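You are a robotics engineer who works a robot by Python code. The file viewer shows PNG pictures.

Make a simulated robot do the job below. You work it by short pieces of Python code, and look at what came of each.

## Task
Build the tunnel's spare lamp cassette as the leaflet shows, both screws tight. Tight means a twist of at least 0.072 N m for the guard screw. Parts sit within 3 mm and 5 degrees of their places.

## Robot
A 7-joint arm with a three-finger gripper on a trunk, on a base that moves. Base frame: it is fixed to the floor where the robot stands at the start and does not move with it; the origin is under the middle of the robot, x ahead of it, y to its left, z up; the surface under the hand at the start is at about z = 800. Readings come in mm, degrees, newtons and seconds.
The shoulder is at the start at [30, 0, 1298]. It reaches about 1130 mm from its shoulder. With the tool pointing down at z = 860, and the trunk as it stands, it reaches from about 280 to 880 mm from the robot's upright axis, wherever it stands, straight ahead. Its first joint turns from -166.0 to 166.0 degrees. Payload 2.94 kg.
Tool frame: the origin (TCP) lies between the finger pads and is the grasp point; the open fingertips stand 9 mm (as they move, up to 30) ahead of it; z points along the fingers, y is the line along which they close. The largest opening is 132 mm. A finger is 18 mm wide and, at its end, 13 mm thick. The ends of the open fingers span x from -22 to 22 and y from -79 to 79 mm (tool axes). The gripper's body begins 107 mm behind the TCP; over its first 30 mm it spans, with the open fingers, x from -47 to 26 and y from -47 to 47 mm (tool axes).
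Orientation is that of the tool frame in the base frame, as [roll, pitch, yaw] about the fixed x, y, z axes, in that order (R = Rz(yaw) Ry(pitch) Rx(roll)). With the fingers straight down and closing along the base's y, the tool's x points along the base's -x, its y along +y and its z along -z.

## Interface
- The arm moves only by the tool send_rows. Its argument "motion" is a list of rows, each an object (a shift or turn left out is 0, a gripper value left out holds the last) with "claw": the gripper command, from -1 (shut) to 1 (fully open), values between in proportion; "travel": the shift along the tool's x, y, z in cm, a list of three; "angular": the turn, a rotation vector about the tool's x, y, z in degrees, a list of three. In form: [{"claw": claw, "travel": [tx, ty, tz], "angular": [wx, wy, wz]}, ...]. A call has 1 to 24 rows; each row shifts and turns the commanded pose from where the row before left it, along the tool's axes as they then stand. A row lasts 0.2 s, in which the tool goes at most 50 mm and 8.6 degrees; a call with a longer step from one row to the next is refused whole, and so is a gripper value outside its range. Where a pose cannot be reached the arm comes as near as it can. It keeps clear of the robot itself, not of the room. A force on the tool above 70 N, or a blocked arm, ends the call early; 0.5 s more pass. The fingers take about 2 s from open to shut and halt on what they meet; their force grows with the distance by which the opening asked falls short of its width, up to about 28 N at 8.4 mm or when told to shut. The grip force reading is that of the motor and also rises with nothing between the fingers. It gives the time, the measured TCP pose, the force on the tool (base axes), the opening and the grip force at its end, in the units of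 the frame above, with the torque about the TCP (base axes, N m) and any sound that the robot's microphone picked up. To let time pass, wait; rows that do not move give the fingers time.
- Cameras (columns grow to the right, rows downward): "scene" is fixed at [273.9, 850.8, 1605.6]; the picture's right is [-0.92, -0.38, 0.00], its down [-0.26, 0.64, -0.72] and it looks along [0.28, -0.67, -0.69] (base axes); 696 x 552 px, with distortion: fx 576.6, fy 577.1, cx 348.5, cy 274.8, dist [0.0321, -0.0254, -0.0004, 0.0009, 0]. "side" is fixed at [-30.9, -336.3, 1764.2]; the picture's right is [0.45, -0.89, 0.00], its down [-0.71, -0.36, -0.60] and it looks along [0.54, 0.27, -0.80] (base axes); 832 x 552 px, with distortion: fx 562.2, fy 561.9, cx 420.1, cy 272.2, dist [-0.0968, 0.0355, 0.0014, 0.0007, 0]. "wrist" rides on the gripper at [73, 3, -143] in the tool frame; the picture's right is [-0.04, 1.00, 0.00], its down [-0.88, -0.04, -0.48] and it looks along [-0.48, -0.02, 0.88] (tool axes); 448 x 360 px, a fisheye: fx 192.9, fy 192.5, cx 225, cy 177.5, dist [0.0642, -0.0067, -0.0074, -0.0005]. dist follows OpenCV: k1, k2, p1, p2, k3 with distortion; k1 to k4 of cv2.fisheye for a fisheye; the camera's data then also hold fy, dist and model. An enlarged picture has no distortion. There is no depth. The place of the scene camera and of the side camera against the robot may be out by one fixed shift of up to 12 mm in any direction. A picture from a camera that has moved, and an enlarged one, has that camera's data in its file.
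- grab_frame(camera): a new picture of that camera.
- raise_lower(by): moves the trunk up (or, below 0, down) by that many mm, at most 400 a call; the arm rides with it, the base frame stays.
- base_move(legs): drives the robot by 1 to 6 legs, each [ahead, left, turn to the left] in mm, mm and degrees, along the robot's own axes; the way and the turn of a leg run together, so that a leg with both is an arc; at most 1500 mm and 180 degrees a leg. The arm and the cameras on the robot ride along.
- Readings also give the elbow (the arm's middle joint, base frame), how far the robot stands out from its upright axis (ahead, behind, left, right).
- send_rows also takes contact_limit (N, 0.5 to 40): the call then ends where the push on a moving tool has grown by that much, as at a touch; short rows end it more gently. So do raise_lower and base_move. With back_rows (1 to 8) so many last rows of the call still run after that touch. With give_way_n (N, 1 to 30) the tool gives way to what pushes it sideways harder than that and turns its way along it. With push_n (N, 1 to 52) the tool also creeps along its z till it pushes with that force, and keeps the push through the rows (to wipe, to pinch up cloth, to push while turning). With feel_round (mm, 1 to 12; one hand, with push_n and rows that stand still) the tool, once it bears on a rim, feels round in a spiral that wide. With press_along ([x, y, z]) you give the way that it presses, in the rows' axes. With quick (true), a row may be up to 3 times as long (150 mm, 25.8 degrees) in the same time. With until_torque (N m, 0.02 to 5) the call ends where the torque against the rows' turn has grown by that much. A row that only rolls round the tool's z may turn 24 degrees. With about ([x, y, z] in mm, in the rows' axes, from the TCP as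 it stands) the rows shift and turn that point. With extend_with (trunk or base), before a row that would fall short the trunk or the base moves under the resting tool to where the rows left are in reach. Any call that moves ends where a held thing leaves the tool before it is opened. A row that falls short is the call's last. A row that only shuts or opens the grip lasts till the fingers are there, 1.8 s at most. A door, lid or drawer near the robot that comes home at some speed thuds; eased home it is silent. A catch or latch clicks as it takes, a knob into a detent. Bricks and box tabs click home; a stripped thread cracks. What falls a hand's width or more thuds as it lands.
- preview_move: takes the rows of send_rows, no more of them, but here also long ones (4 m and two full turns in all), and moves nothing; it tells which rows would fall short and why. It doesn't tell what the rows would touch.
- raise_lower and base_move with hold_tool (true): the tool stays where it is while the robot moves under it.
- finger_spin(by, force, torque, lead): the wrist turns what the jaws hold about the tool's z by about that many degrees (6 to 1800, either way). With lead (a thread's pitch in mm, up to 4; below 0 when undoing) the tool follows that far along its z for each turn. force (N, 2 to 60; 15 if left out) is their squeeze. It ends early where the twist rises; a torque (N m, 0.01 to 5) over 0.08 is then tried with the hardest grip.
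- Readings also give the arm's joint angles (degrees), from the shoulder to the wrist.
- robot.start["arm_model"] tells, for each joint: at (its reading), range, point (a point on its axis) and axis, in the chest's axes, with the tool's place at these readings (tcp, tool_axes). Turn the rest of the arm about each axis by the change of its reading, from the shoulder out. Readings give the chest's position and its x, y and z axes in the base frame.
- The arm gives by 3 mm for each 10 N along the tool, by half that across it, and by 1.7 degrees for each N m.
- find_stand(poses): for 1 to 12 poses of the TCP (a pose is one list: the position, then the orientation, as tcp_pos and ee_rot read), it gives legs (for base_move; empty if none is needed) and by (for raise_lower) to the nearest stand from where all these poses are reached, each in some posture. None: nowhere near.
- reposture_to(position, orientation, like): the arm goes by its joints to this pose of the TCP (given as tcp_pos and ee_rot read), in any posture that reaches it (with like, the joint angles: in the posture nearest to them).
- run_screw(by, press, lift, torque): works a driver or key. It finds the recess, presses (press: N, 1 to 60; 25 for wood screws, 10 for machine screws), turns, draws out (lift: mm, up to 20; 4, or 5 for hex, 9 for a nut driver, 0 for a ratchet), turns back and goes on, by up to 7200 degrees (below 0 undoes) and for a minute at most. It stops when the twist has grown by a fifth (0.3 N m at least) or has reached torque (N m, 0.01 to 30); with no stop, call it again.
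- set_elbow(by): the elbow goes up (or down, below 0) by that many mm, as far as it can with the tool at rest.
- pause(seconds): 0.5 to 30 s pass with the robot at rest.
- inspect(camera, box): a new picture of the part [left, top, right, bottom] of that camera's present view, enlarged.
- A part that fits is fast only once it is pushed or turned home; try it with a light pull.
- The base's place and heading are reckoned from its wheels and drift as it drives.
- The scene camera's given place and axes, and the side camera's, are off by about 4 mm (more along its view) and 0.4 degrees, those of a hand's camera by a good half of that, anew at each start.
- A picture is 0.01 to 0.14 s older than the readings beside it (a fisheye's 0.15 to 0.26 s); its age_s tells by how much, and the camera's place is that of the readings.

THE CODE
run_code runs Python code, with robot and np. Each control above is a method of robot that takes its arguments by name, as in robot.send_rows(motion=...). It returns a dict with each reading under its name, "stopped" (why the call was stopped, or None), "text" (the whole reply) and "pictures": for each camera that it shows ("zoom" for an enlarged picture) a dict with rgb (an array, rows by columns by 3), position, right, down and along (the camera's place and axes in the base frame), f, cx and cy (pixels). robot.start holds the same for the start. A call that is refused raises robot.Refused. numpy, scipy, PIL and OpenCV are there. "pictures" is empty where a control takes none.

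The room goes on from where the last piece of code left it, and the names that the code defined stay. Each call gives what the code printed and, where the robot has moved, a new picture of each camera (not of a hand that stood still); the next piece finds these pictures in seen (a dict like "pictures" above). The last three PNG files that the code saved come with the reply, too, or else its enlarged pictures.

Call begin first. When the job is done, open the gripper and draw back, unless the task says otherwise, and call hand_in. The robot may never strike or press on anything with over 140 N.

Request:
begin()

```text
The code runs in /workdir/runs/start0.
t: 0.0
tcp_pos: [484.4, -231.7, 1093.2]
ee_rot: [-179.9, -0.1, 180.0]
force: [-1.1, 0.4, -0.8]
wrist_torque: [0.0, -0.02, 0.0]
gripper_width: 131.9
grasp_force: 0.0
joint angles: [27.1, 11.6, 27.6, 102.9, 0.1, 37.8, -27.2]
elbow: [223.6, -97.0, 1663.5]
trunk travel left (down, up): [-362.0, 178.0]
robot x, y, heading: [-1.4, 3.9, -0.1]
stands out: [550.0, 270.0, 272.0, 320.0]
chest position: [5.4, -0.4, 1296.6]
chest axes: [[1.0, 0.0, -0.0039], [0.0, 1.0, 0.0008], [0.0039, -0.0008, 1.0]]
at 0 s; pictures: scene, wrist, side
```

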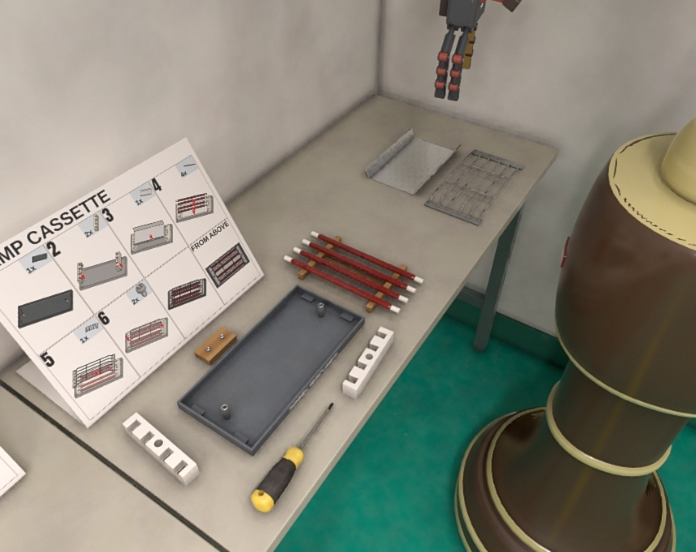

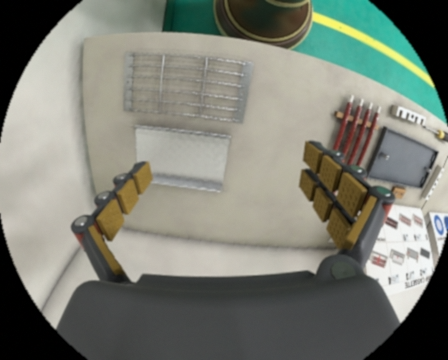

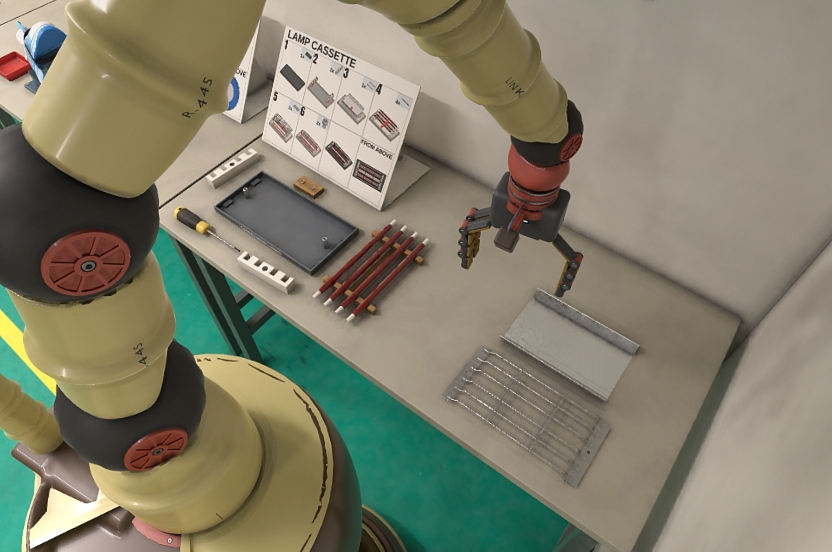

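```python
from PIL import Image
print(robot.start.keys())
print(robot.start['arm_model'])
def sv(p,name):
    Image.fromarray(p['rgb'] if isinstance(p,dict) else p).save(name)
r=robot.inspect(camera='scene',box=[0,130,270,430]); p=r['pictures']['zoom']; print({k:v for k,v in p.items() if k!='rgb'},p['rgb'].shape); sv(p,'a.png')
r=robot.inspect(camera='side',box=[255,20,435,215]); sv(r['pictures']['zoom'],'b.png')
print(r['text'])
```

```text
dict_keys(['stopped', 'text', 't', 'tcp_pos', 'ee_rot', 'force', 'wrist_torque', 'gripper_width', 'grasp_force', 'joint angles', 'elbow', 'trunk travel left (down, up)', 'robot x, y, heading', 'stands out', 'chest position', 'chest axes', 'pictures', 'arm_model'])
{'at': [27.12, 11.62, 27.58, 102.89, 0.11, 37.76, -27.21], 'range': [[-164.0, 164.0], [-84.0, 118.0], [-26.0, 95.0], [2.0, 147.0], [-164.0, 164.0], [-115.0, 115.0], [-172.0, 172.0]], 'point': [[25.6, 0.9, -176.8], [24.9, 1.0, 1.2], [64.1, -19.3, 220.4], [218.0, -98.3, 368.0], [319.7, -150.4, 289.8], [474.1, -229.2, 69.0], [474.6, -229.2, -1.0]], 'axis': [[0.0039, -0.0008, -1.0], [0.4559, 0.89, 0.0011], [0.4559, 0.89, 0.0011], [0.4559, 0.89, 0.0011], [0.55, -0.2808, -0.7866], [0.4572, 0.8893, 0.0023], [0.0069, -0.001, -1.0]], 'slides': [False, False, False, False, False, False, False], 'tcp': [476.0, -229.4, -199.0], 'tool_axes': [[-1.0, 0.0, -0.0069], [0.0, 1.0, -0.001], [0.0069, -0.001, -1.0]]}
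{'position': array([ 273.9,  850.8, 1605.6]), 'right': array([-0.9239, -0.3825,  0.    ]), 'down': array([-0.2648,  0.6396, -0.7217]), 'along': array([ 0.2761, -0.6668, -0.6922]), 'f': 1058.8, 'cx': 646.3, 'cy': 264.8, 'age_s': 0.035} (549, 696, 3)
2.72 times; it has an f, cx and cy of its own
at 0 s; pictures: a.png, b.png
```

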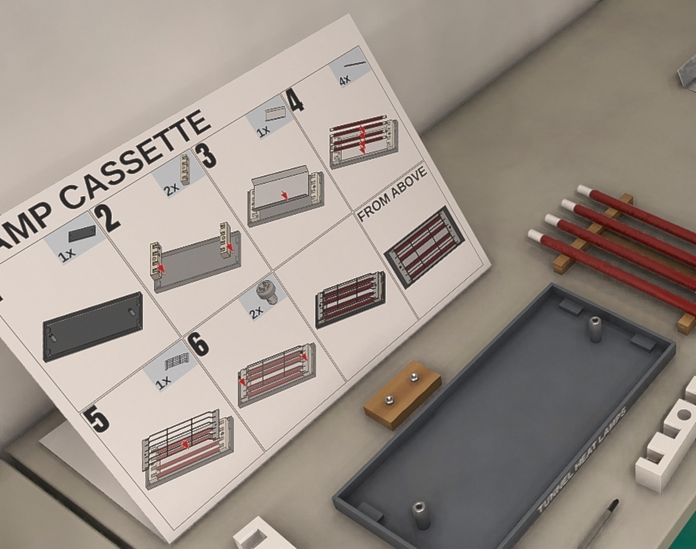

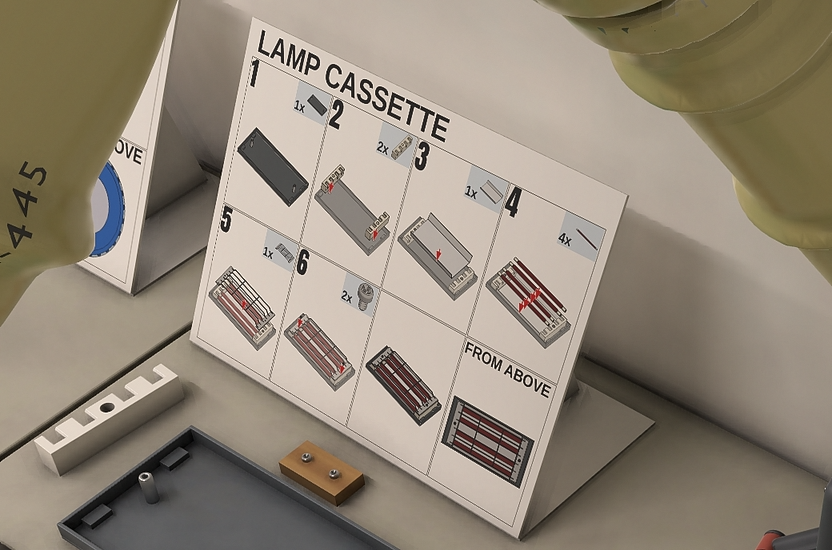

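```python
def zoom(cam,box,name=None):
    r=robot.inspect(camera=cam,box=[int(b) for b in box]); p=r['pictures']['zoom']
    if name: sv(p,name)
    return p
zoom('scene',[60,190,180,300],'a.png')
zoom('scene',[130,150,260,300],'b.png')
zoom('scene',[50,275,215,410],'c.png')
```

```text
at 0 s; pictures: a.png, b.png, c.png
```

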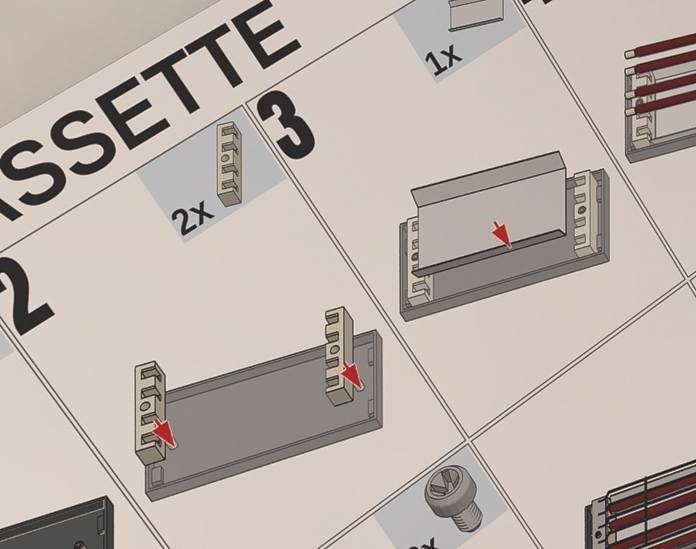

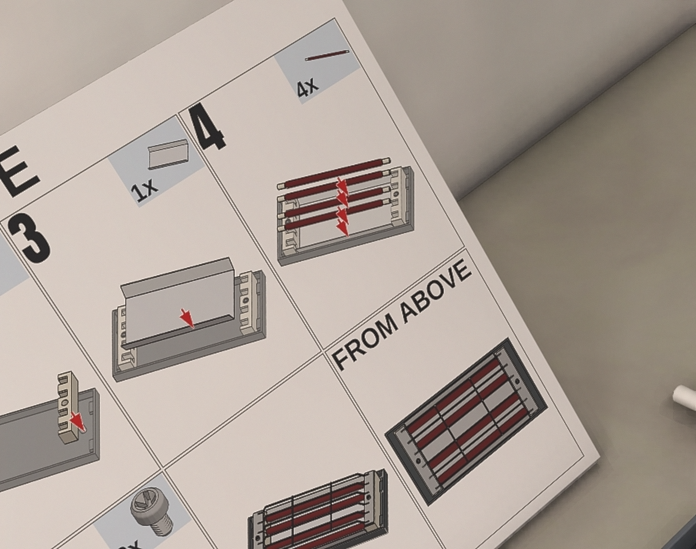

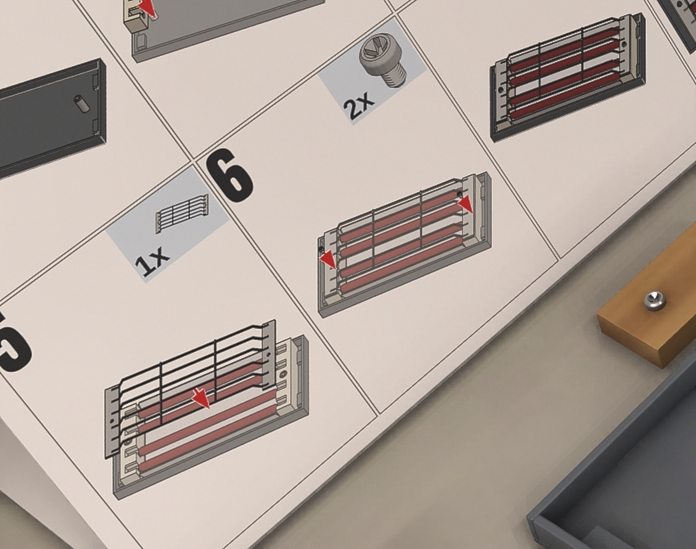

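```python
zoom('scene',[110,330,300,520],'a.png')
zoom('scene',[270,220,440,410],'b.png')
zoom('scene',[355,115,535,235],'c.png')
```

```text
at 0 s; pictures: a.png, b.png, c.png
```

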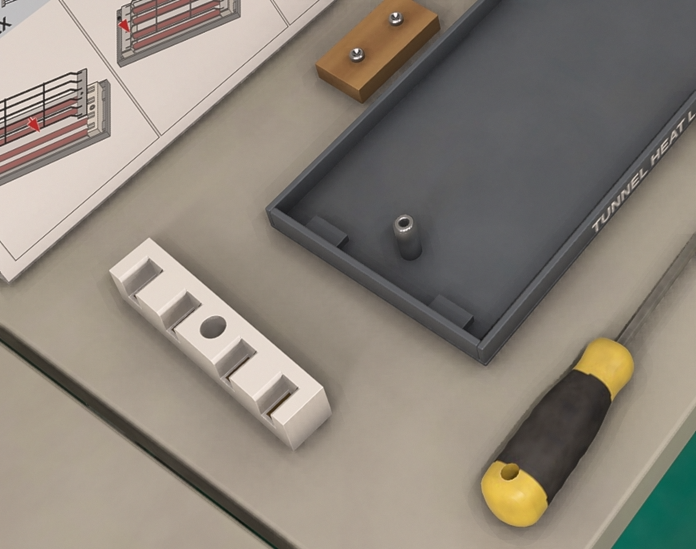

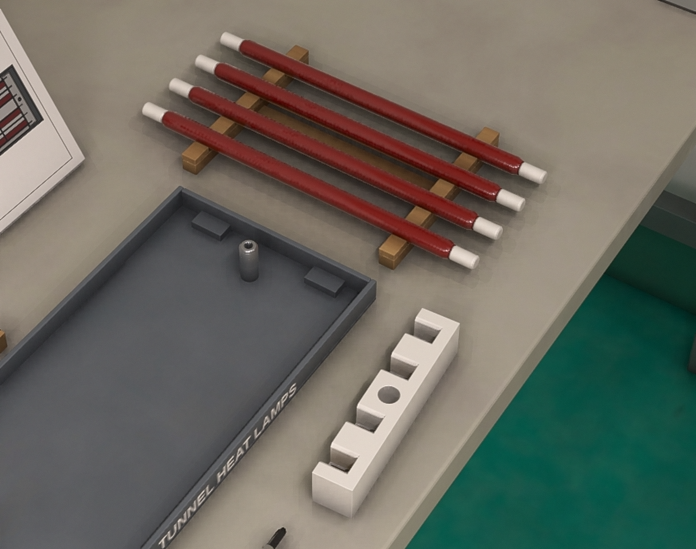

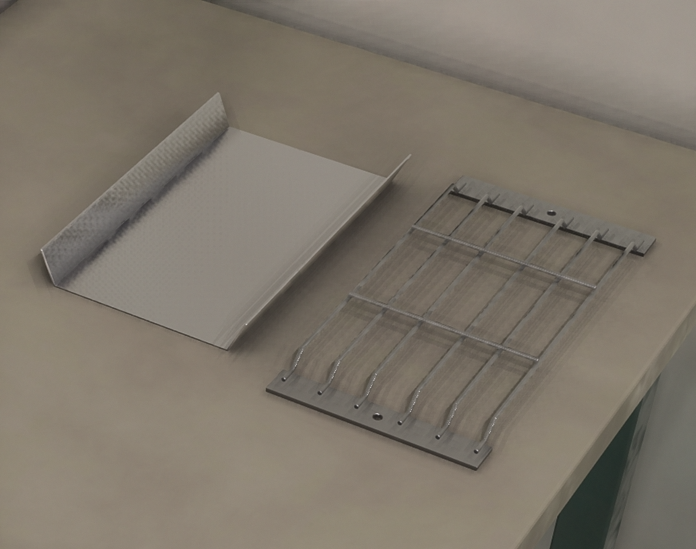

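```python
zoom('side',[165,140,365,300],'a.png')
zoom('side',[290,205,450,330],'b.png')
zoom('side',[435,280,655,495],'c.png')
```

```text
at 0 s; pictures: a.png, b.png, c.png
```

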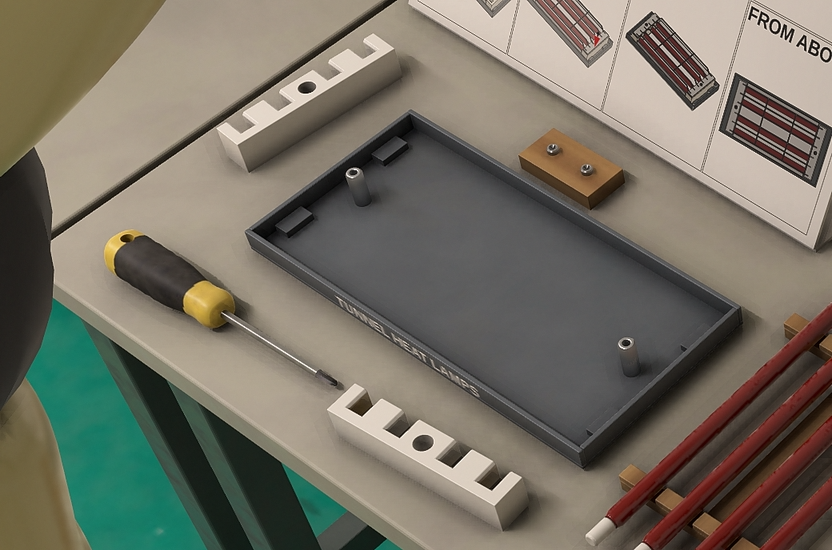

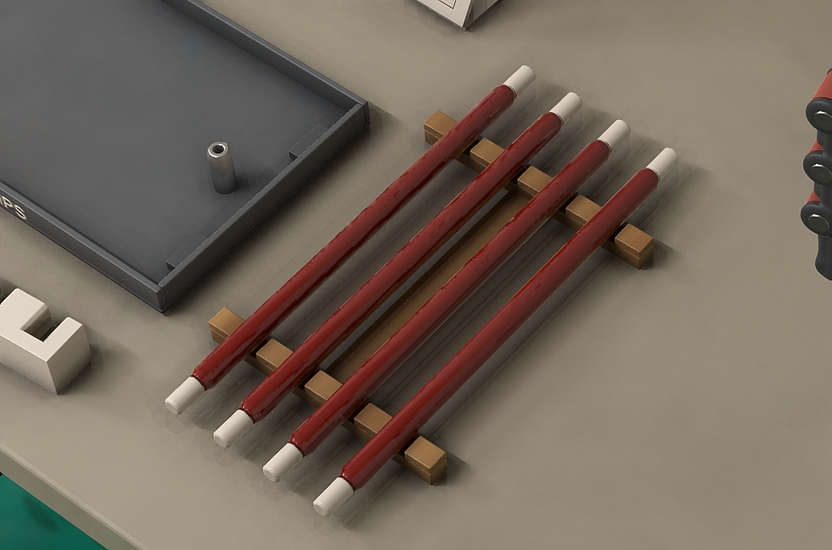

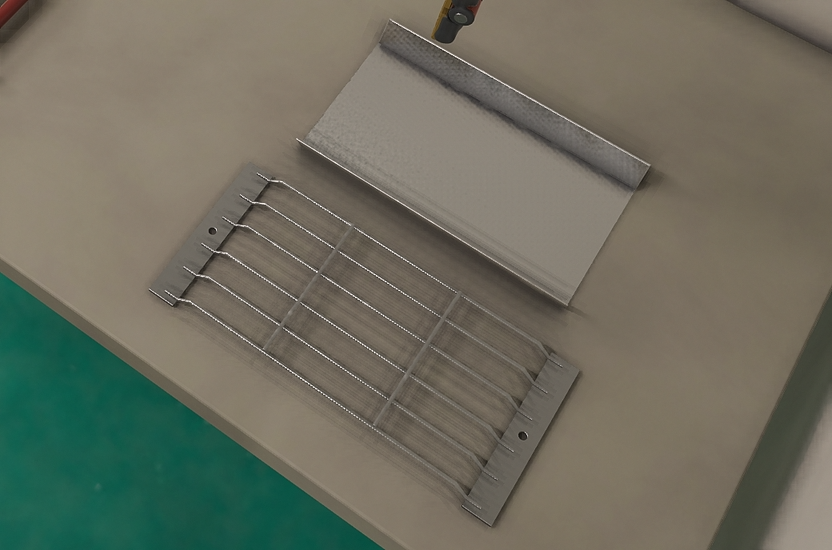

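```python
import cv2, pickle, os
from scipy.spatial.transform import Rotation as Rot
from PIL import ImageDraw
np.set_printoptions(precision=2,suppress=True,linewidth=160)
S0=robot.start['pictures']
for k,p in S0.items(): print(k,{a:b for a,b in p.items() if a!='rgb'})
def camR(p):
    M=np.array([p['right'],p['down'],p['along']],float).T
    U,_,Vt=np.linalg.svd(M); return U@Vt
def ray(p,uv):
    u,v=uv
    K=np.array([[p['f'],0,p['cx']],[0,p.get('fy',p['f']),p['cy']],[0,0,1.]])
    if 'dist' in p and p['dist'] is not None:
        pt=np.array([[[u,v]]],float)
        if 'fish' in str(p.get('model','')): x=cv2.fisheye.undistortPoints(pt,K,np.array(p['dist'],float))[0,0]
        else: x=cv2.undistortPoints(pt,K,np.array(p['dist'],float))[0,0]
    else: x=np.array([(u-p['cx'])/p['f'],(v-p['cy'])/p.get('fy',p['f'])])
    d=camR(p)@np.array([x[0],x[1],1.]); return np.array(p['position'],float),d/np.linalg.norm(d)
def proj(p,X):
    X=np.atleast_2d(np.array(X,float)); Xc=(X-np.array(p['position']))@camR(p)
    K=np.array([[p['f'],0,p['cx']],[0,p.get('fy',p['f']),p['cy']],[0,0,1.]])
    if 'dist' in p and p['dist'] is not None:
        if 'fish' in str(p.get('model','')): o=cv2.fisheye.projectPoints(Xc[:,None,:],np.zeros(3),np.zeros(3),K,np.array(p['dist'],float))[0][:,0]
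        else: o=cv2.projectPoints(Xc,np.zeros(3),np.zeros(3),K,np.array(p['dist'],float))[0][:,0]
    else: o=np.c_[Xc[:,0]/Xc[:,2]*K[0,0]+K[0,2],Xc[:,1]/Xc[:,2]*K[1,1]+K[1,2]]
    return o if len(o)>1 else o[0]
def onz(p,uv,z):
    o,d=ray(p,uv); return o+d*(z-o[2])/d[2]
def tri(*obs):
    A=np.zeros((3,3));b=np.zeros(3);rs=[]
    for p,uv in obs:
        o,d=ray(p,uv);M=np.eye(3)-np.outer(d,d);A+=M;b+=M@o;rs.append((o,M))
    X=np.linalg.solve(A,b); return X,[round(float(np.linalg.norm(M@(X-o))),2) for o,M in rs]
sA=zoom('scene',[110,330,300,520]); sB=zoom('scene',[270,220,440,410]); sC=zoom('scene',[355,115,535,235])
dA=zoom('side',[165,140,365,300]); dB=zoom('side',[290,205,450,330]); dC=zoom('side',[435,280,655,495])
for n,a,b in [('postL',(sA,(404,222)),(dA,(353,173))),('postR',(sB,(248,245)),(dA,(627,343))),
 ('h1 hole',(sA,(213,327)),(dA,(306,88))),('h2 hole',(sB,(389,394)),(dA,(423,442))),
 ('screw1',(sA,(357,54)),(dA,(552,148))),('screw2',(sA,(395,17)),(dA,(587,168))),
 ('tray c far left',(sA,(267,209)),(dA,(411,110))),('tray c near left',(sA,(483,350)),(dA,(246,231))),
 ('tray c far right',(sB,(181,186)),(dA,(741,307))),('tray c near right',(sB,(375,282)),(dA,(582,451))),
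 ('guard hole L',(sC,(377,416)),(dC,(212,231))),('guard hole R',(sC,(551,212)),(dC,(523,436))),
 ('refl far L top',(sC,(41,250)),(dC,(390,19))),('refl far R top',(sC,(219,93)),(dC,(650,166))),
 ('refl near L top',(sC,(245,326)),(dC,(297,139))),('refl near R top',(sC,(410,155)),(dC,(569,305))),
 ('drv tip',(sB,(283,529)),(dA,(340,386))),('drv hole',(sA,(510,471)),(dA,(126,238))),
 ('lamp1 far',(sB,(145,109)),(dB,(528,70))),('lamp1 near',(sB,(477,262)),(dB,(171,407))),
 ('lamp4 far',(sB,(223,39)),(dB,(671,152))),('lamp4 near',(sB,(544,177)),(dB,(320,509)))]:
    print(n,*tri(a,b))
zoom('wrist',[60,120,260,290],'a.png');zoom('wrist',[240,120,440,290],'b.png')
```

```text
scene {'position': array([ 273.9,  850.8, 1605.6]), 'right': array([-0.92, -0.38,  0.  ]), 'down': array([-0.26,  0.64, -0.72]), 'along': array([ 0.28, -0.67, -0.69]), 'f': 576.6, 'cx': 348.5, 'cy': 274.8, 'fy': 577.1, 'dist': array([ 0.03, -0.03, -0.  ,  0.  ,  0.  ]), 'model': 'radial', 'age_s': 0.035}
wrist {'position': array([ 410.3, -226.5, 1236.9]), 'right': array([0.04, 1.  , 0.  ]), 'down': array([ 0.88, -0.04,  0.47]), 'along': array([ 0.47, -0.02, -0.88]), 'f': 192.9, 'cx': 225.0, 'cy': 177.5, 'fy': 192.5, 'dist': array([ 0.06, -0.01, -0.01, -0.  ]), 'model': 'fisheye', 'age_s': 0.195}
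side {'position': array([ -30.9, -336.3, 1764.2]), 'right': array([ 0.45, -0.89,  0.  ]), 'down': array([-0.71, -0.36, -0.6 ]), 'along': array([ 0.54,  0.27, -0.8 ]), 'f': 562.2, 'cx': 420.1, 'cy': 272.2, 'fy': 561.9, 'dist': array([-0.1 ,  0.04,  0.  ,  0.  ,  0.  ]), 'model': 'radial', 'age_s': 0.03}
postL [639.02 458.83 835.91] [6.19, 6.19]
postR [592.42 204.35 834.92] [5.67, 5.67]
h1 hole [698.25 547.89 831.22] [6.38, 6.38]
h2 hole [469.15 276.9  830.21] [5.49, 5.49]
screw1 [734.27 360.49 820.16] [5.8, 5.8]
screw2 [728.61 326.99 819.94] [5.86, 5.86]
tray c far left [719.87 473.11 822.05] [5.74, 5.74]
tray c near left [569.4  501.65 821.48] [5.34, 5.34]
tray c far right [661.83 161.18 821.54] [5.38, 5.38]
tray c near right [512.52 189.74 820.23] [4.71, 4.71]
guard hole L [ 449.8  -197.08  804.31] [5.62, 5.62]
guard hole R [ 402.36 -452.59  803.81] [5.29, 5.29]
refl far L top [ 682.61 -253.38  824.66] [5.31, 5.31]
refl far R top [ 639.87 -478.13  824.8 ] [5.18, 5.18]
refl near L top [ 541.79 -227.    823.42] [5.07, 5.07]
refl near R top [ 499.98 -452.79  823.75] [4.61, 4.61]
drv tip [496.31 370.   804.9 ] [5.62, 5.62]
drv hole [520.35 558.31 834.73] [6.18, 6.18]
lamp1 far [720.33  99.68 818.78] [5.37, 5.37]
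lamp1 near [458.34 148.1  819.01] [5.37, 5.37]
lamp4 far [703.11   8.75 818.4 ] [4.93, 4.93]
lamp4 near [441.74  57.13 818.54] [5.57, 5.57]
at 0 s; pictures: a.png, b.png
```

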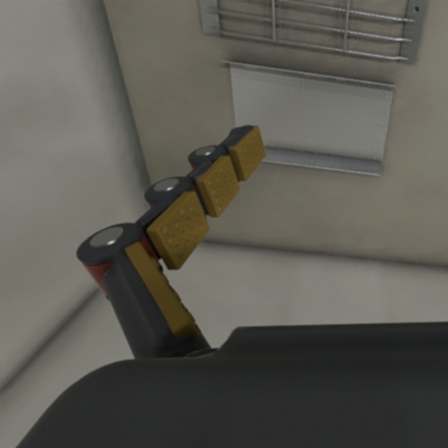

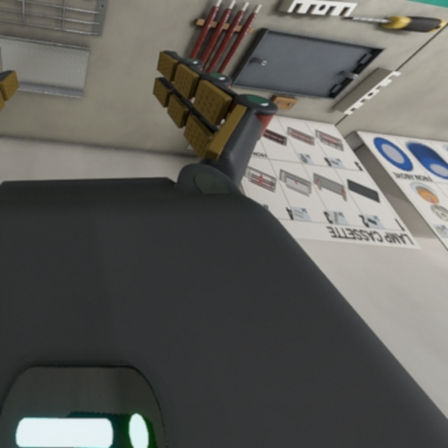

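```python
LAST={'r':robot.start}
def upd(r):
    LAST['r']=r; return r
def pose(r=None):
    r=r or LAST['r']
    return np.array(r['tcp_pos'],float),Rot.from_euler('xyz',r['ee_rot'],degrees=True).as_matrix()
def Rz(a): return Rot.from_euler('z',a,degrees=True).as_matrix()
def Rx(a): return Rot.from_euler('x',a,degrees=True).as_matrix()
def Ry(a): return Rot.from_euler('y',a,degrees=True).as_matrix()
def Rd(psi): return Rz(psi)@np.diag([-1.,1,-1])
def eul(R): return Rot.from_matrix(R).as_euler('xyz',degrees=True)
def brief(r):
    print('t',r['t'],'p',r['tcp_pos'],'rot',r['ee_rot'],'F',r['force'],'T',r['wrist_torque'],'w',r['gripper_width'],'g',r['grasp_force'],'stop',r['stopped'])
    extra=[l for l in r['text'].split('\n') if not l.startswith(('t:','tcp_pos','ee_rot','force:','wrist_torque','gripper_width','grasp_force','joint angles','elbow','trunk travel','robot x','stands out','chest'))]
    if extra: print('   ',' | '.join(extra))
def mkrows(p0,R0,p1,R1,step=40,astep=7,nmin=1):
    rv=Rot.from_matrix(R0.T@R1).as_rotvec(degrees=True)
    n=int(max(nmin,np.ceil(np.linalg.norm(p1-p0)/step),np.ceil(np.linalg.norm(rv)/astep)))
    rows=[];R=R0.copy();dR=Rot.from_rotvec(rv/n,degrees=True).as_matrix()
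    for i in range(n):
        rows.append({'travel':[float(x) for x in R.T@(p1-p0)/n/10],'angular':[float(x) for x in rv/n]}); R=R@dR
    return rows
def go(p1,R1=None,step=40,astep=7,nmin=1,quiet=False,claw=None,**kw):
    p0,R0=pose(); R1=R0 if R1 is None else R1
    rows=mkrows(p0,R0,np.array(p1,float),R1,step,astep,nmin)
    if claw is not None: rows[0]['claw']=claw
    for i in range(0,len(rows),24):
        r=upd(robot.send_rows(motion=rows[i:i+24],**kw))
        if r['stopped']: break
    if not quiet or r['stopped']: brief(r)
    return r
def prev(p1,R1):
    p0,R0=pose(); rows=mkrows(p0,R0,np.array(p1,float),R1,100,20)
    return robot.preview_move(motion=rows)['text']
TH=-10.5
for nm,p,R in [('over tray',[600,331,1000],Rd(TH)),('h1',[698,548,850],Rd(TH)),('h1b',[698,548,850],Rd(TH+180)),('h2',[469,277,850],Rd(TH+90)),('h2b',[469,277,850],Rd(TH-90)),('screw',[734,360,850],Rd(TH))]:
    print(nm,prev(p,R))
```

```text
over tray every row is in reach
h1 would fall short: row 9 (row 9: the arm is stretched; short by 18.0 mm and 0.0 degrees; the last pose is in reach with the trunk moved by -150.0 mm; with extend_with the robot looks for a place from which the rows are in reach)
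h1b would fall short: row 9 (row 9: the arm is stretched; short by 18.0 mm and 3.0 degrees; the last pose is in reach with the trunk moved by -150.0 mm; with extend_with the robot looks for a place from which the rows are in reach)
h2 every row is in reach
h2b every row is in reach
screw every row is in reach
at 0 s; pictures: scene, wrist, side
```

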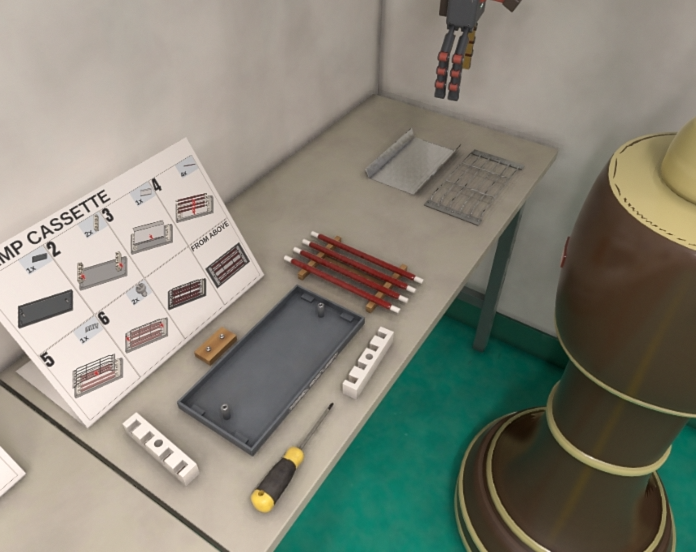

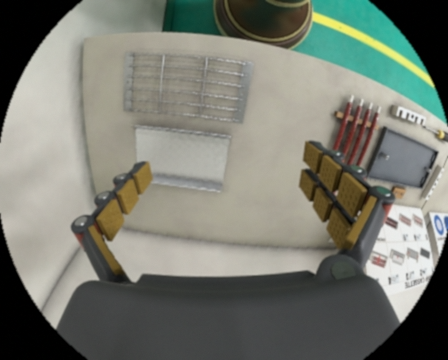

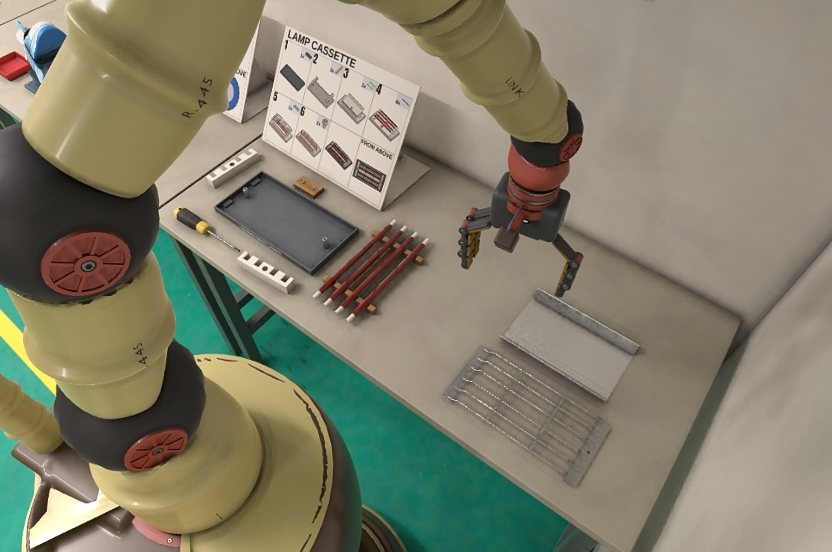

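```python
r=upd(robot.raise_lower(by=-150)); brief(r)
go([560,0,960],Rd(TH))
r=go([615,331,930],Rd(TH)); print(r['text'])
```

```text
t 2.4 p [484.2, -230.4, 942.7] rot [-180.0, -0.1, 180.0] F [-0.1, 0.0, 0.0] T [-0.03, 0.0, -0.03] w 131.9 g 0.0 stop None
t 5.0 p [561.1, 1.3, 960.8] rot [-179.9, -0.1, 169.6] F [-0.1, 0.6, 1.2] T [0.03, 0.0, -0.01] w 131.9 g 0.1 stop None
    joints allow a turn about the tool's z of: [160.0, -180.0]
t 7.3 p [612.4, 329.6, 931.3] rot [-179.8, 0.0, 169.6] F [-0.2, 0.4, 0.1] T [-0.01, 0.01, 0.0] w 131.9 g 0.2 stop None
    joints allow a turn about the tool's z of: [130.0, -210.0]
t: 7.3
tcp_pos: [612.4, 329.6, 931.3]
ee_rot: [-179.8, 0.0, 169.6]
force: [-0.2, 0.4, 0.1]
wrist_torque: [-0.01, 0.01, 0.0]
gripper_width: 131.9
grasp_force: 0.2
joint angles: [-29.4, 31.7, 21.7, 77.2, 0.0, 49.1, 39.8]
elbow: [309.6, 157.0, 1444.3]
joints allow a turn about the tool's z of: [130.0, -210.0]
trunk travel left (down, up): [-212.0, 328.0]
robot x, y, heading: [-1.4, 3.9, -0.1]
stands out: [678.0, 270.0, 419.0, 270.0]
chest position: [6.1, 4.3, 1150.3]
chest axes: [[1.0, 0.0, -0.005], [0.0, 1.0, -0.0031], [0.005, 0.0031, 1.0]]
at 7 s; pictures: scene, wrist, side
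```

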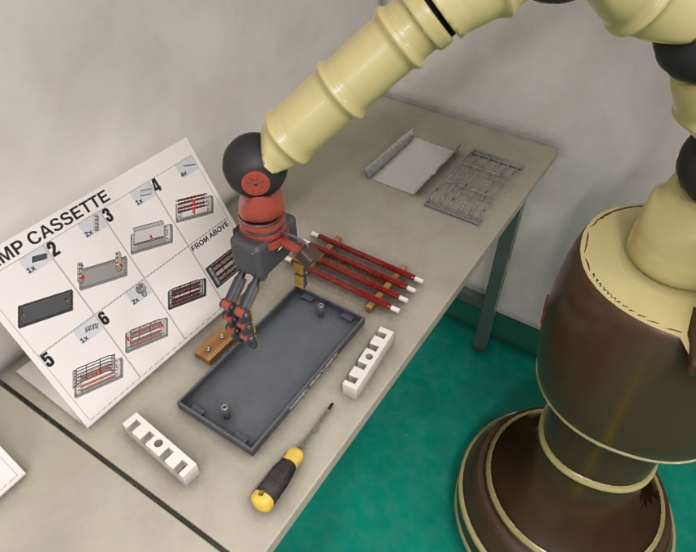

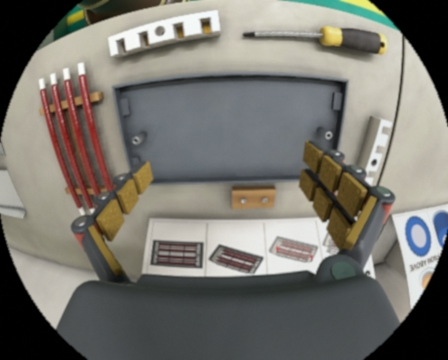

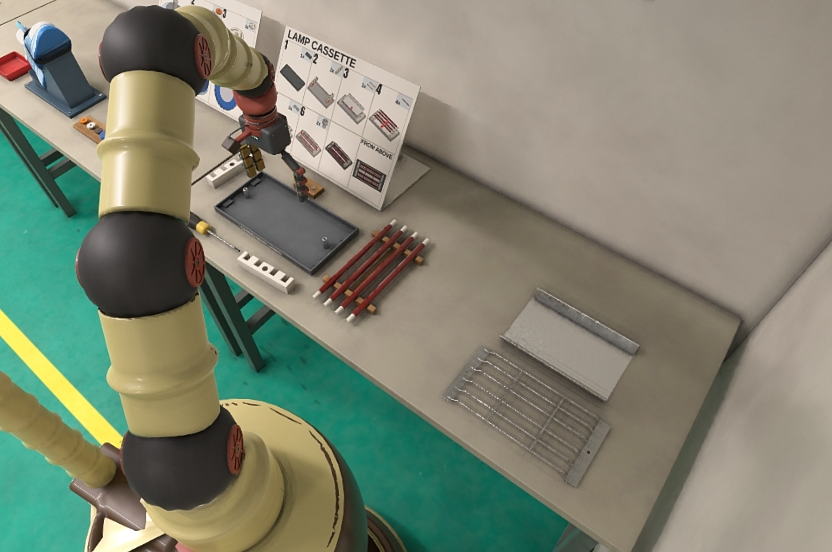

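```python
WP=dict(robot.start['pictures']['wrist']); p_,R_=pose(robot.start)
CAMT=R_.T@(WP['position']-p_); CAMR=R_.T@camR(WP); print(CAMT,CAMR)
def wristcam():
    p,R=pose(); d=dict(WP); d.pop('rgb'); M=R@CAMR
    d.update(position=p+R@CAMT,right=M[:,0],down=M[:,1],along=M[:,2]); return d
FIX={'scene':dict(S0['scene']),'side':dict(S0['side'])}
for k,z in (('scene',sA),('side',dA)):
    print(k,[np.round(FIX[k][a],4).tolist() for a in ('right','down','along')],[np.round(z[a],4).tolist() for a in ('right','down','along')])
SZ={'scene':(696,552),'side':(832,552),'wrist':(448,360)}
def look(cam,X,half=None,name=None):
    c=wristcam() if cam=='wrist' else FIX[cam]
    u,v=proj(c,X); W,H=SZ[cam]
    half=half or W/12
    hv=half if cam=='wrist' else half*H/W
    u=np.clip(u,half,W-half); v=np.clip(v,hv,H-hv)
    p=zoom(cam,[round(u-half),round(v-hv),round(u+half),round(v+hv)],name)
    p=dict(p); p['tcp']=pose(); p['cam']=cam
    return p
def mont(ims,name,cols=2,scale=1):
    ims=[i['rgb'] if isinstance(i,dict) else i for i in ims]
    if scale!=1: ims=[cv2.resize(i,None,fx=scale,fy=scale,interpolation=cv2.INTER_CUBIC) for i in ims]
    h=max(i.shape[0] for i in ims); w=max(i.shape[1] for i in ims); rows=(len(ims)+cols-1)//cols
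    M=np.zeros((rows*h,cols*w,3),np.uint8)
    for k,i in enumerate(ims): M[k//cols*h:k//cols*h+i.shape[0],k%cols*w:k%cols*w+i.shape[1]]=i
    sv(M,name)
P={'postL':np.array([639,458.8,835.9]),'postR':np.array([592.4,204.4,834.9]),'h1':np.array([698.3,547.9,831.2]),'h2':np.array([469.2,276.9,830.2]),'s1':np.array([734.3,360.5,820.2]),'s2':np.array([728.6,327,820])}
ims=[look('wrist',(P['s1']+P['s2'])/2,30),look('wrist',P['postL'],30),look('wrist',P['postR'],30),look('wrist',P['h2'],60)]
for i in ims: print({k:v for k,v in i.items() if k not in('rgb','tcp')},i['rgb'].shape)
mont(ims,'a.png')
print(proj(ims[0],P['s1']),proj(ims[0],P['s2']),proj(ims[1],P['postL']),proj(ims[2],P['postR']),proj(ims[3],P['h2']))
```

```text
[  74.35    4.95 -143.58] [[-0.04 -0.88 -0.48]
 [ 1.   -0.04 -0.02]
 [-0.   -0.48  0.88]]
scene [[-0.9239, -0.3825, 0.0], [-0.2648, 0.6396, -0.7217], [0.2761, -0.6668, -0.6922]] [[-0.9239, -0.3825, 0.0], [-0.2648, 0.6396, -0.7217], [0.2761, -0.6668, -0.6922]]
side [[0.4471, -0.8945, 0.0], [-0.7139, -0.3568, -0.6025], [0.539, 0.2694, -0.7981]] [[0.4471, -0.8945, 0.0], [-0.7139, -0.3568, -0.6025], [0.539, 0.2694, -0.7981]]
{'position': array([ 540.9,  347.7, 1074.4]), 'right': array([ 0.22,  0.98, -0.  ]), 'down': array([ 0.86, -0.19,  0.47]), 'along': array([ 0.46, -0.11, -0.88]), 'f': 1376.3, 'cx': 51.6, 'cy': 25.3, 'age_s': 0.176, 'cam': 'wrist'} (448, 448, 3)
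{'position': array([ 540.9,  347.7, 1074.4]), 'right': array([ 0.22,  0.98, -0.  ]), 'down': array([ 0.86, -0.19,  0.47]), 'along': array([ 0.46, -0.11, -0.88]), 'f': 1078.2, 'cx': -375.2, 'cy': 462.0, 'age_s': 0.176, 'cam': 'wrist'} (448, 448, 3)
{'position': array([ 540.9,  347.7, 1074.4]), 'right': array([ 0.22,  0.98, -0.  ]), 'down': array([ 0.86, -0.19,  0.47]), 'along': array([ 0.46, -0.11, -0.88]), 'f': 1110.7, 'cx': 815.0, 'cy': 421.2, 'age_s': 0.176, 'cam': 'wrist'} (448, 448, 3)
{'position': array([ 540.9,  347.7, 1074.4]), 'right': array([ 0.22,  0.98, -0.  ]), 'down': array([ 0.86, -0.19,  0.47]), 'along': array([ 0.46, -0.11, -0.88]), 'f': 365.2, 'cx': 440.7, 'cy': 559.7, 'age_s': 0.176, 'cam': 'wrist'} (448, 448, 3)
[296.46 215.15] [146.38 221.13] [201.5  238.73] [245.33 236.32] [277.45 243.97]
at 7 s; pictures: a.png
```

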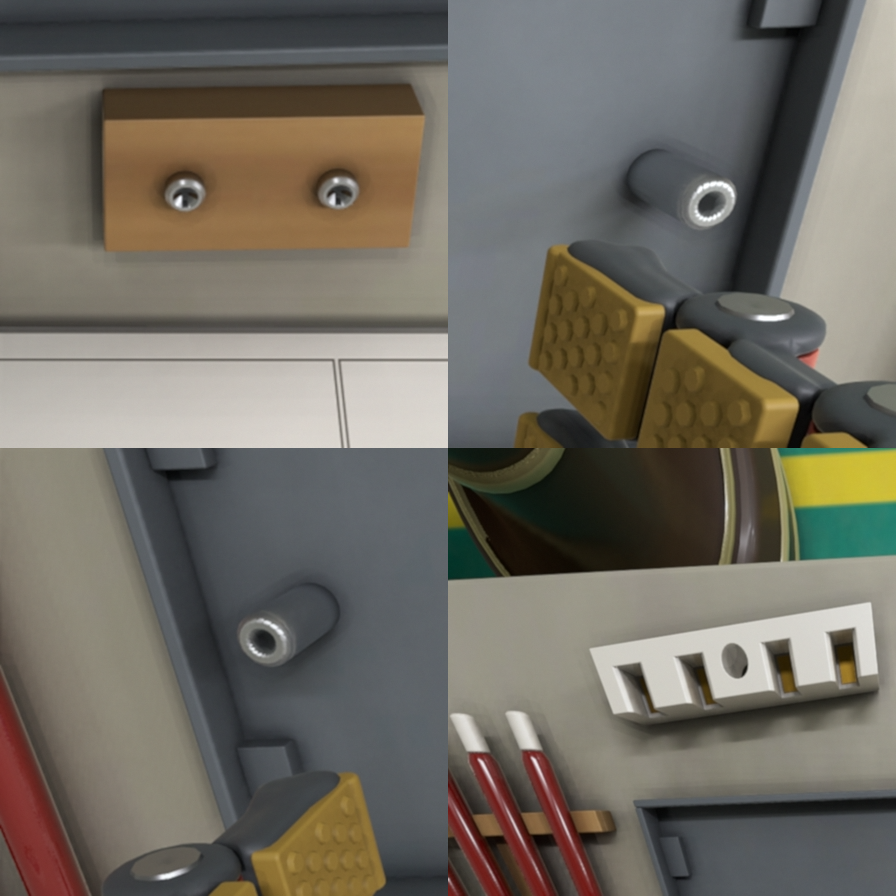

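```python
CAL=[]
def calshot(keys):
    for k in keys:
        p=look('wrist',P[k]+np.array([-6,4,-2]),30); p['key']=k; CAL.append(p)
    p,R=pose(); print('  camoff',R.T@(CAL[-1]['position']-p),Rot.from_matrix(CAMR.T@R.T@camR(CAL[-1])).as_rotvec(degrees=True))
for i in range(2):
    r=upd(robot.send_rows(motion=[{'travel':[0,0,0]}])); brief(r)
calshot(['postL','postR'])
for pos,psi in [([592,215,890],TH),([592,215,890],TH+90),([592,215,890],TH-90),([600,260,930],TH-90),([630,440,890],TH-90),([630,440,890],TH),([630,440,890],TH+90),([620,400,930],TH+90)]:
    r=go(pos,Rd(psi))
    if r['stopped']: break
    calshot(['postR'] if pos[1]<330 else ['postL'])
mont(CAL[:6],'a.png',3); mont(CAL[6:],'b.png',2)
```

```text
t 8.4 p [613.1, 329.1, 931.0] rot [-179.9, 0.0, 169.6] F [-0.8, 0.8, 0.2] T [0.01, -0.02, 0.01] w 131.9 g 0.1 stop None
    mean force: [0.01, 0.33, 0.01] | joints allow a turn about the tool's z of: [130.0, -210.0]
t 8.6 p [613.1, 329.0, 930.6] rot [-179.9, -0.1, 169.6] F [-0.5, -0.3, 0.3] T [0.01, -0.01, 0.01] w 131.9 g 0.0 stop None
    mean force: [0.27, 0.32, 0.28] | joints allow a turn about the tool's z of: [130.0, -210.0]
  camoff [  74.27    4.77 -144.18] [ 0.02 -0.01 -0.17]
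t 9.9 p [591.3, 215.0, 888.6] rot [179.7, 0.2, 169.4] F [0.0, 0.2, -0.3] T [0.0, 0.03, 0.01] w 131.9 g 0.1 stop None
    joints allow a turn about the tool's z of: [140.0, -200.0]
  camoff [  73.45    5.02 -143.73] [ 0.14 -0.07 -0.08]
t 13.0 p [594.0, 215.1, 891.8] rot [-179.9, -0.1, -100.6] F [-0.1, -0.6, 0.3] T [0.01, 0.0, -0.03] w 131.9 g 0.1 stop None
    joints allow a turn about the tool's z of: [230.0, -110.0]
  camoff [  70.55    3.58 -143.08] [0.07 0.07 0.03]
t 19.0 p [590.9, 216.3, 889.5] rot [-179.8, 0.0, 79.4] F [-0.8, 0.1, 0.2] T [-0.01, -0.03, 0.03] w 131.9 g 0.0 stop None
    joints allow a turn about the tool's z of: [50.0, -290.0]
  camoff [  72.26    1.84 -143.91] [-0.02 -0.22 -0.17]
t 19.9 p [597.0, 258.1, 930.9] rot [-180.0, 0.3, 79.5] F [0.1, 0.5, 0.5] T [0.0, 0.03, 0.0] w 131.9 g 0.1 stop None
    joints allow a turn about the tool's z of: [40.0, -290.0]
  camoff [  73.45    3.64 -143.79] [ 0.07 -0.26 -0.24]
t 22.0 p [634.0, 441.4, 889.6] rot [179.9, -0.2, 79.5] F [-0.3, 1.1, -0.9] T [-0.01, -0.01, -0.02] w 131.9 g 0.0 stop None
    joints allow a turn about the tool's z of: [30.0, -300.0]
  camoff [  72.57    2.25 -143.54] [-0.03 -0.16 -0.16]
t 25.5 p [627.9, 440.0, 890.3] rot [-179.7, -0.1, 169.5] F [0.3, 0.4, -0.3] T [0.01, 0.0, 0.01] w 131.9 g 0.0 stop None
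    joints allow a turn about the tool's z of: [120.0, -220.0]
  camoff [  73.47    3.58 -143.29] [-0.05 -0.14 -0.16]
t 28.5 p [629.2, 439.6, 890.7] rot [-179.8, 0.1, -100.4] F [-0.3, 0.2, 1.2] T [-0.03, 0.02, -0.02] w 131.9 g 0.0 stop None
    joints allow a turn about the tool's z of: [210.0, -130.0]
  camoff [  71.94    2.31 -143.03] [ 0.04  0.06 -0.05]
t 29.3 p [619.5, 400.3, 930.6] rot [179.9, 0.4, -100.5] F [-0.1, 0.6, -0.3] T [0.01, 0.03, -0.02] w 131.9 g 0.1 stop None
    joints allow a turn about the tool's z of: [210.0, -120.0]
  camoff [  70.3     3.   -142.79] [ 0.17 -0.18 -0.15]
at 29 s; pictures: scene, wrist, side, a.png, b.png
```

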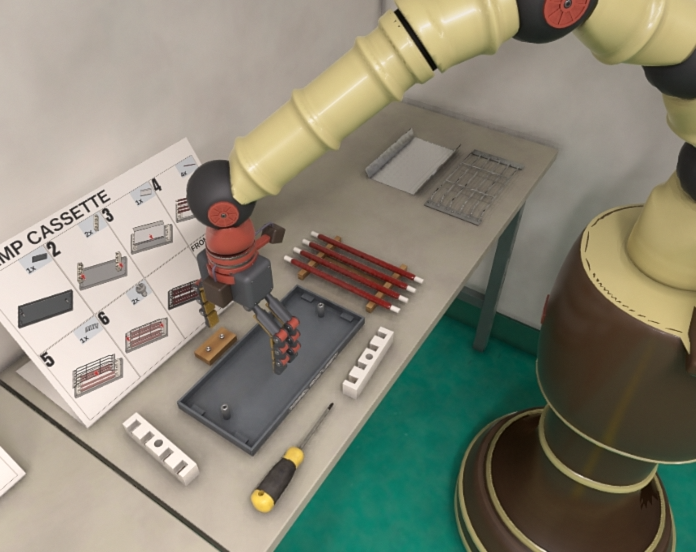

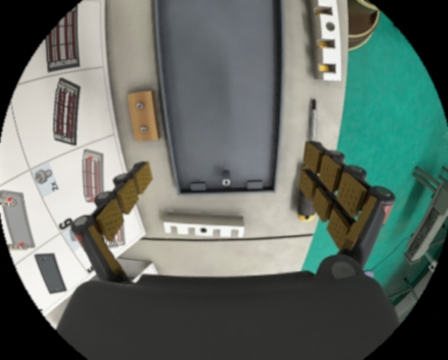

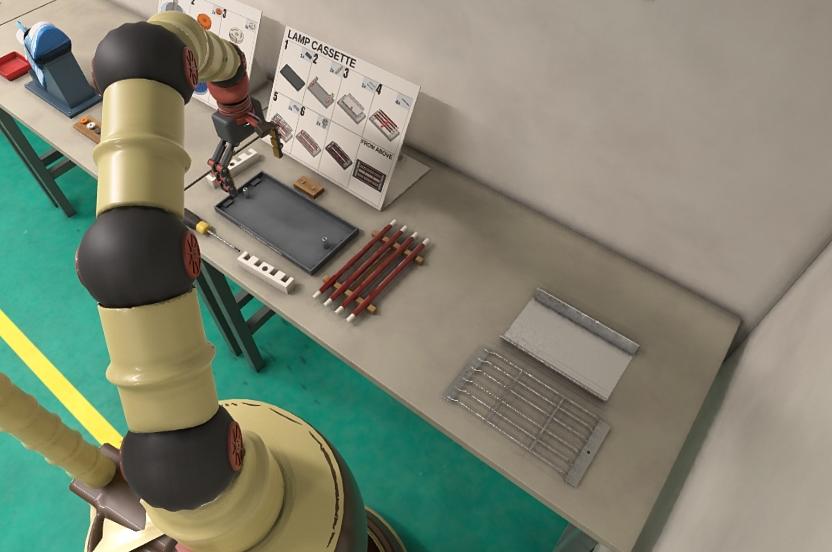

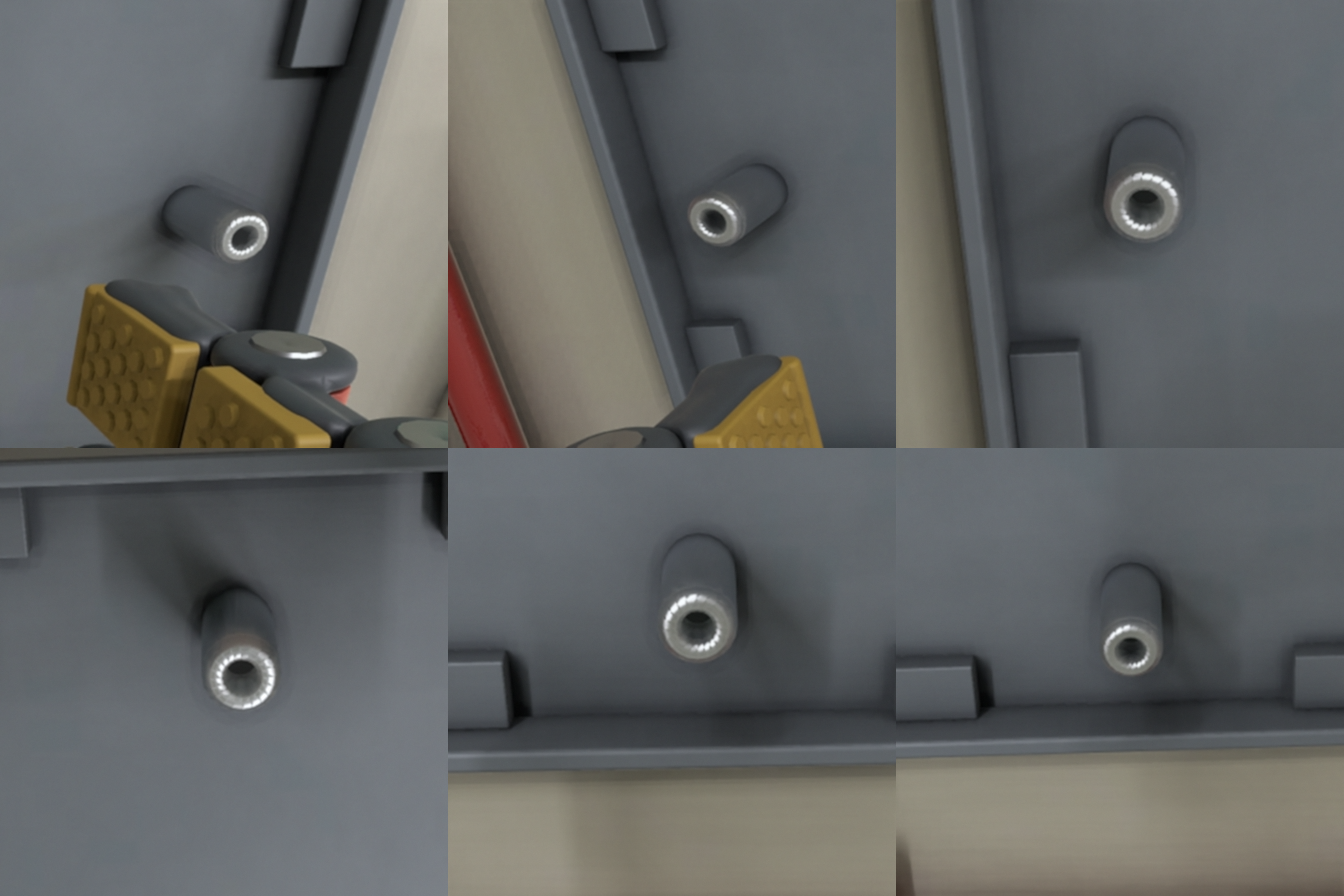

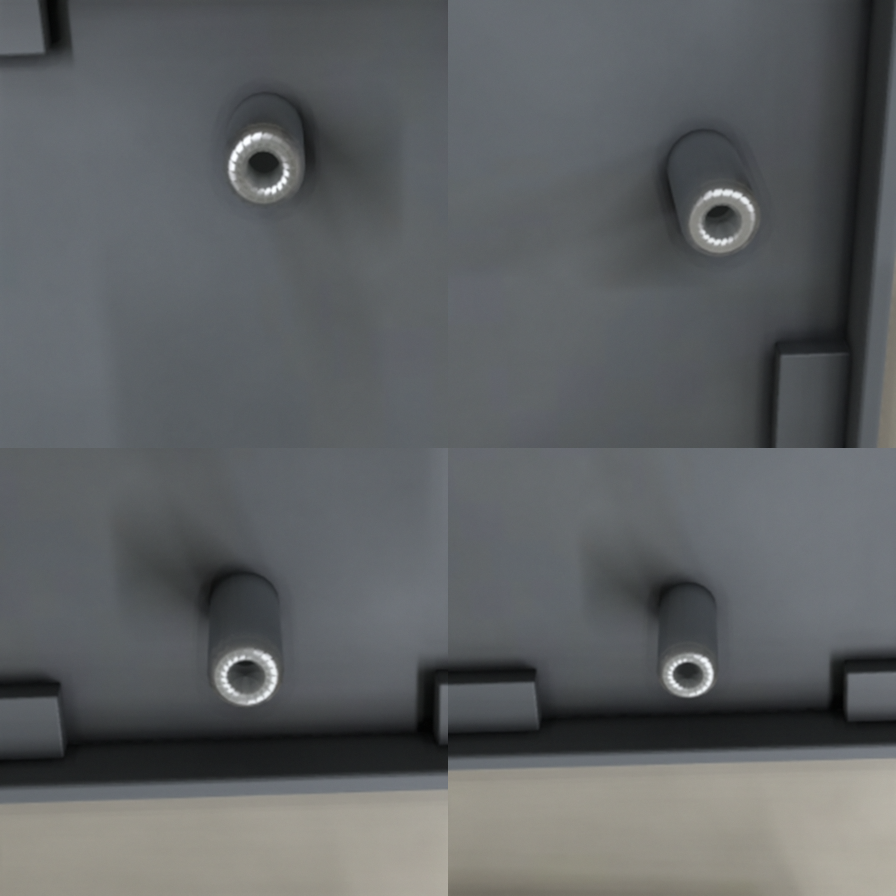

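```python
from scipy.optimize import least_squares
uv=[(245,236),(714-448,220),(1144-896,207),(243,678-448),(698-448,628-448),(1131-896,650-448),(265,167),(722-448,222),(246,677-448),(688-448,676-448)]
for c,x in zip(CAL,uv): c['uv']=x
def corr(p,x):
    R=camR(p); d=dict(p); R2=R@Rot.from_rotvec(x[3:6],degrees=True).as_matrix()
    d.update(position=p['position']+R@x[:3],right=R2[:,0],down=R2[:,1],along=R2[:,2]); return d
def res(x):
    o=[]
    for c in CAL:
        X=x[6:9] if c['key']=='postL' else x[9:12]
        cc=corr(c,x); o+=list((proj(cc,X)-c['uv'])*np.dot(X-cc['position'],cc['along'])/c['f']/0.3)
    return np.r_[o,x[:3]/2.5,x[3:6]/0.25]
s=least_squares(res,np.r_[np.zeros(6),P['postL'],P['postR']]); print(s.x); print((s.fun[:20]*0.3).reshape(-1,2).T); print(np.sqrt(np.diag(np.linalg.inv(s.jac.T@s.jac))))
print(np.linalg.norm(s.x[6:9]-s.x[9:12]))
for i in range(3):
    r=upd(robot.pause(seconds=0.5)); brief(r); p=look('wrist',P['postL'],30); pp,R=pose(); print(p['position'],R.T@(p['position']-pp))
```

```text
[  2.49   2.08   1.65  -0.15  -0.9   -0.21 635.06 467.47 837.13 585.94 212.46 837.65]
[[-0.43 -0.67  1.1   0.64 -0.67  0.63 -0.55  0.44 -0.56  0.11]
 [ 0.65  0.38  0.46 -0.91  0.19 -0.71  0.3  -0.67  0.26  0.07]]
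[0.52 1.31 2.22 0.16 0.12 0.11 0.19 0.22 2.57 0.16 0.18 2.55]
259.7020392330049
t 29.8 p [619.8, 400.1, 930.6] rot [180.0, 0.0, -100.5] F [0.5, 0.6, 0.5] T [0.01, -0.02, 0.01] w 131.9 g 0.0 stop None
    mean force: [-0.17, 0.07, 0.11]
[ 604.5  330.3 1072.1] [  71.42    2.32 -141.5 ]
t 30.3 p [619.9, 400.3, 930.4] rot [179.9, 0.0, -100.5] F [-0.1, 0.0, 0.0] T [0.02, 0.01, 0.01] w 131.9 g 0.0 stop None
    mean force: [0.05, 0.07, 0.02]
[ 604.7  330.6 1071.9] [  71.3     2.49 -141.5 ]
t 30.8 p [619.9, 400.4, 930.3] rot [179.9, 0.0, -100.5] F [0.1, 0.6, -0.6] T [-0.03, 0.01, 0.01] w 131.9 g 0.1 stop None
    mean force: [0.03, -0.26, 0.11]
[ 604.8  330.7 1071.8] [  71.28    2.39 -141.5 ]
at 31 s; pictures: scene, wrist, side, 059_zoom.png, 061_zoom.png, 063_zoom.png
```

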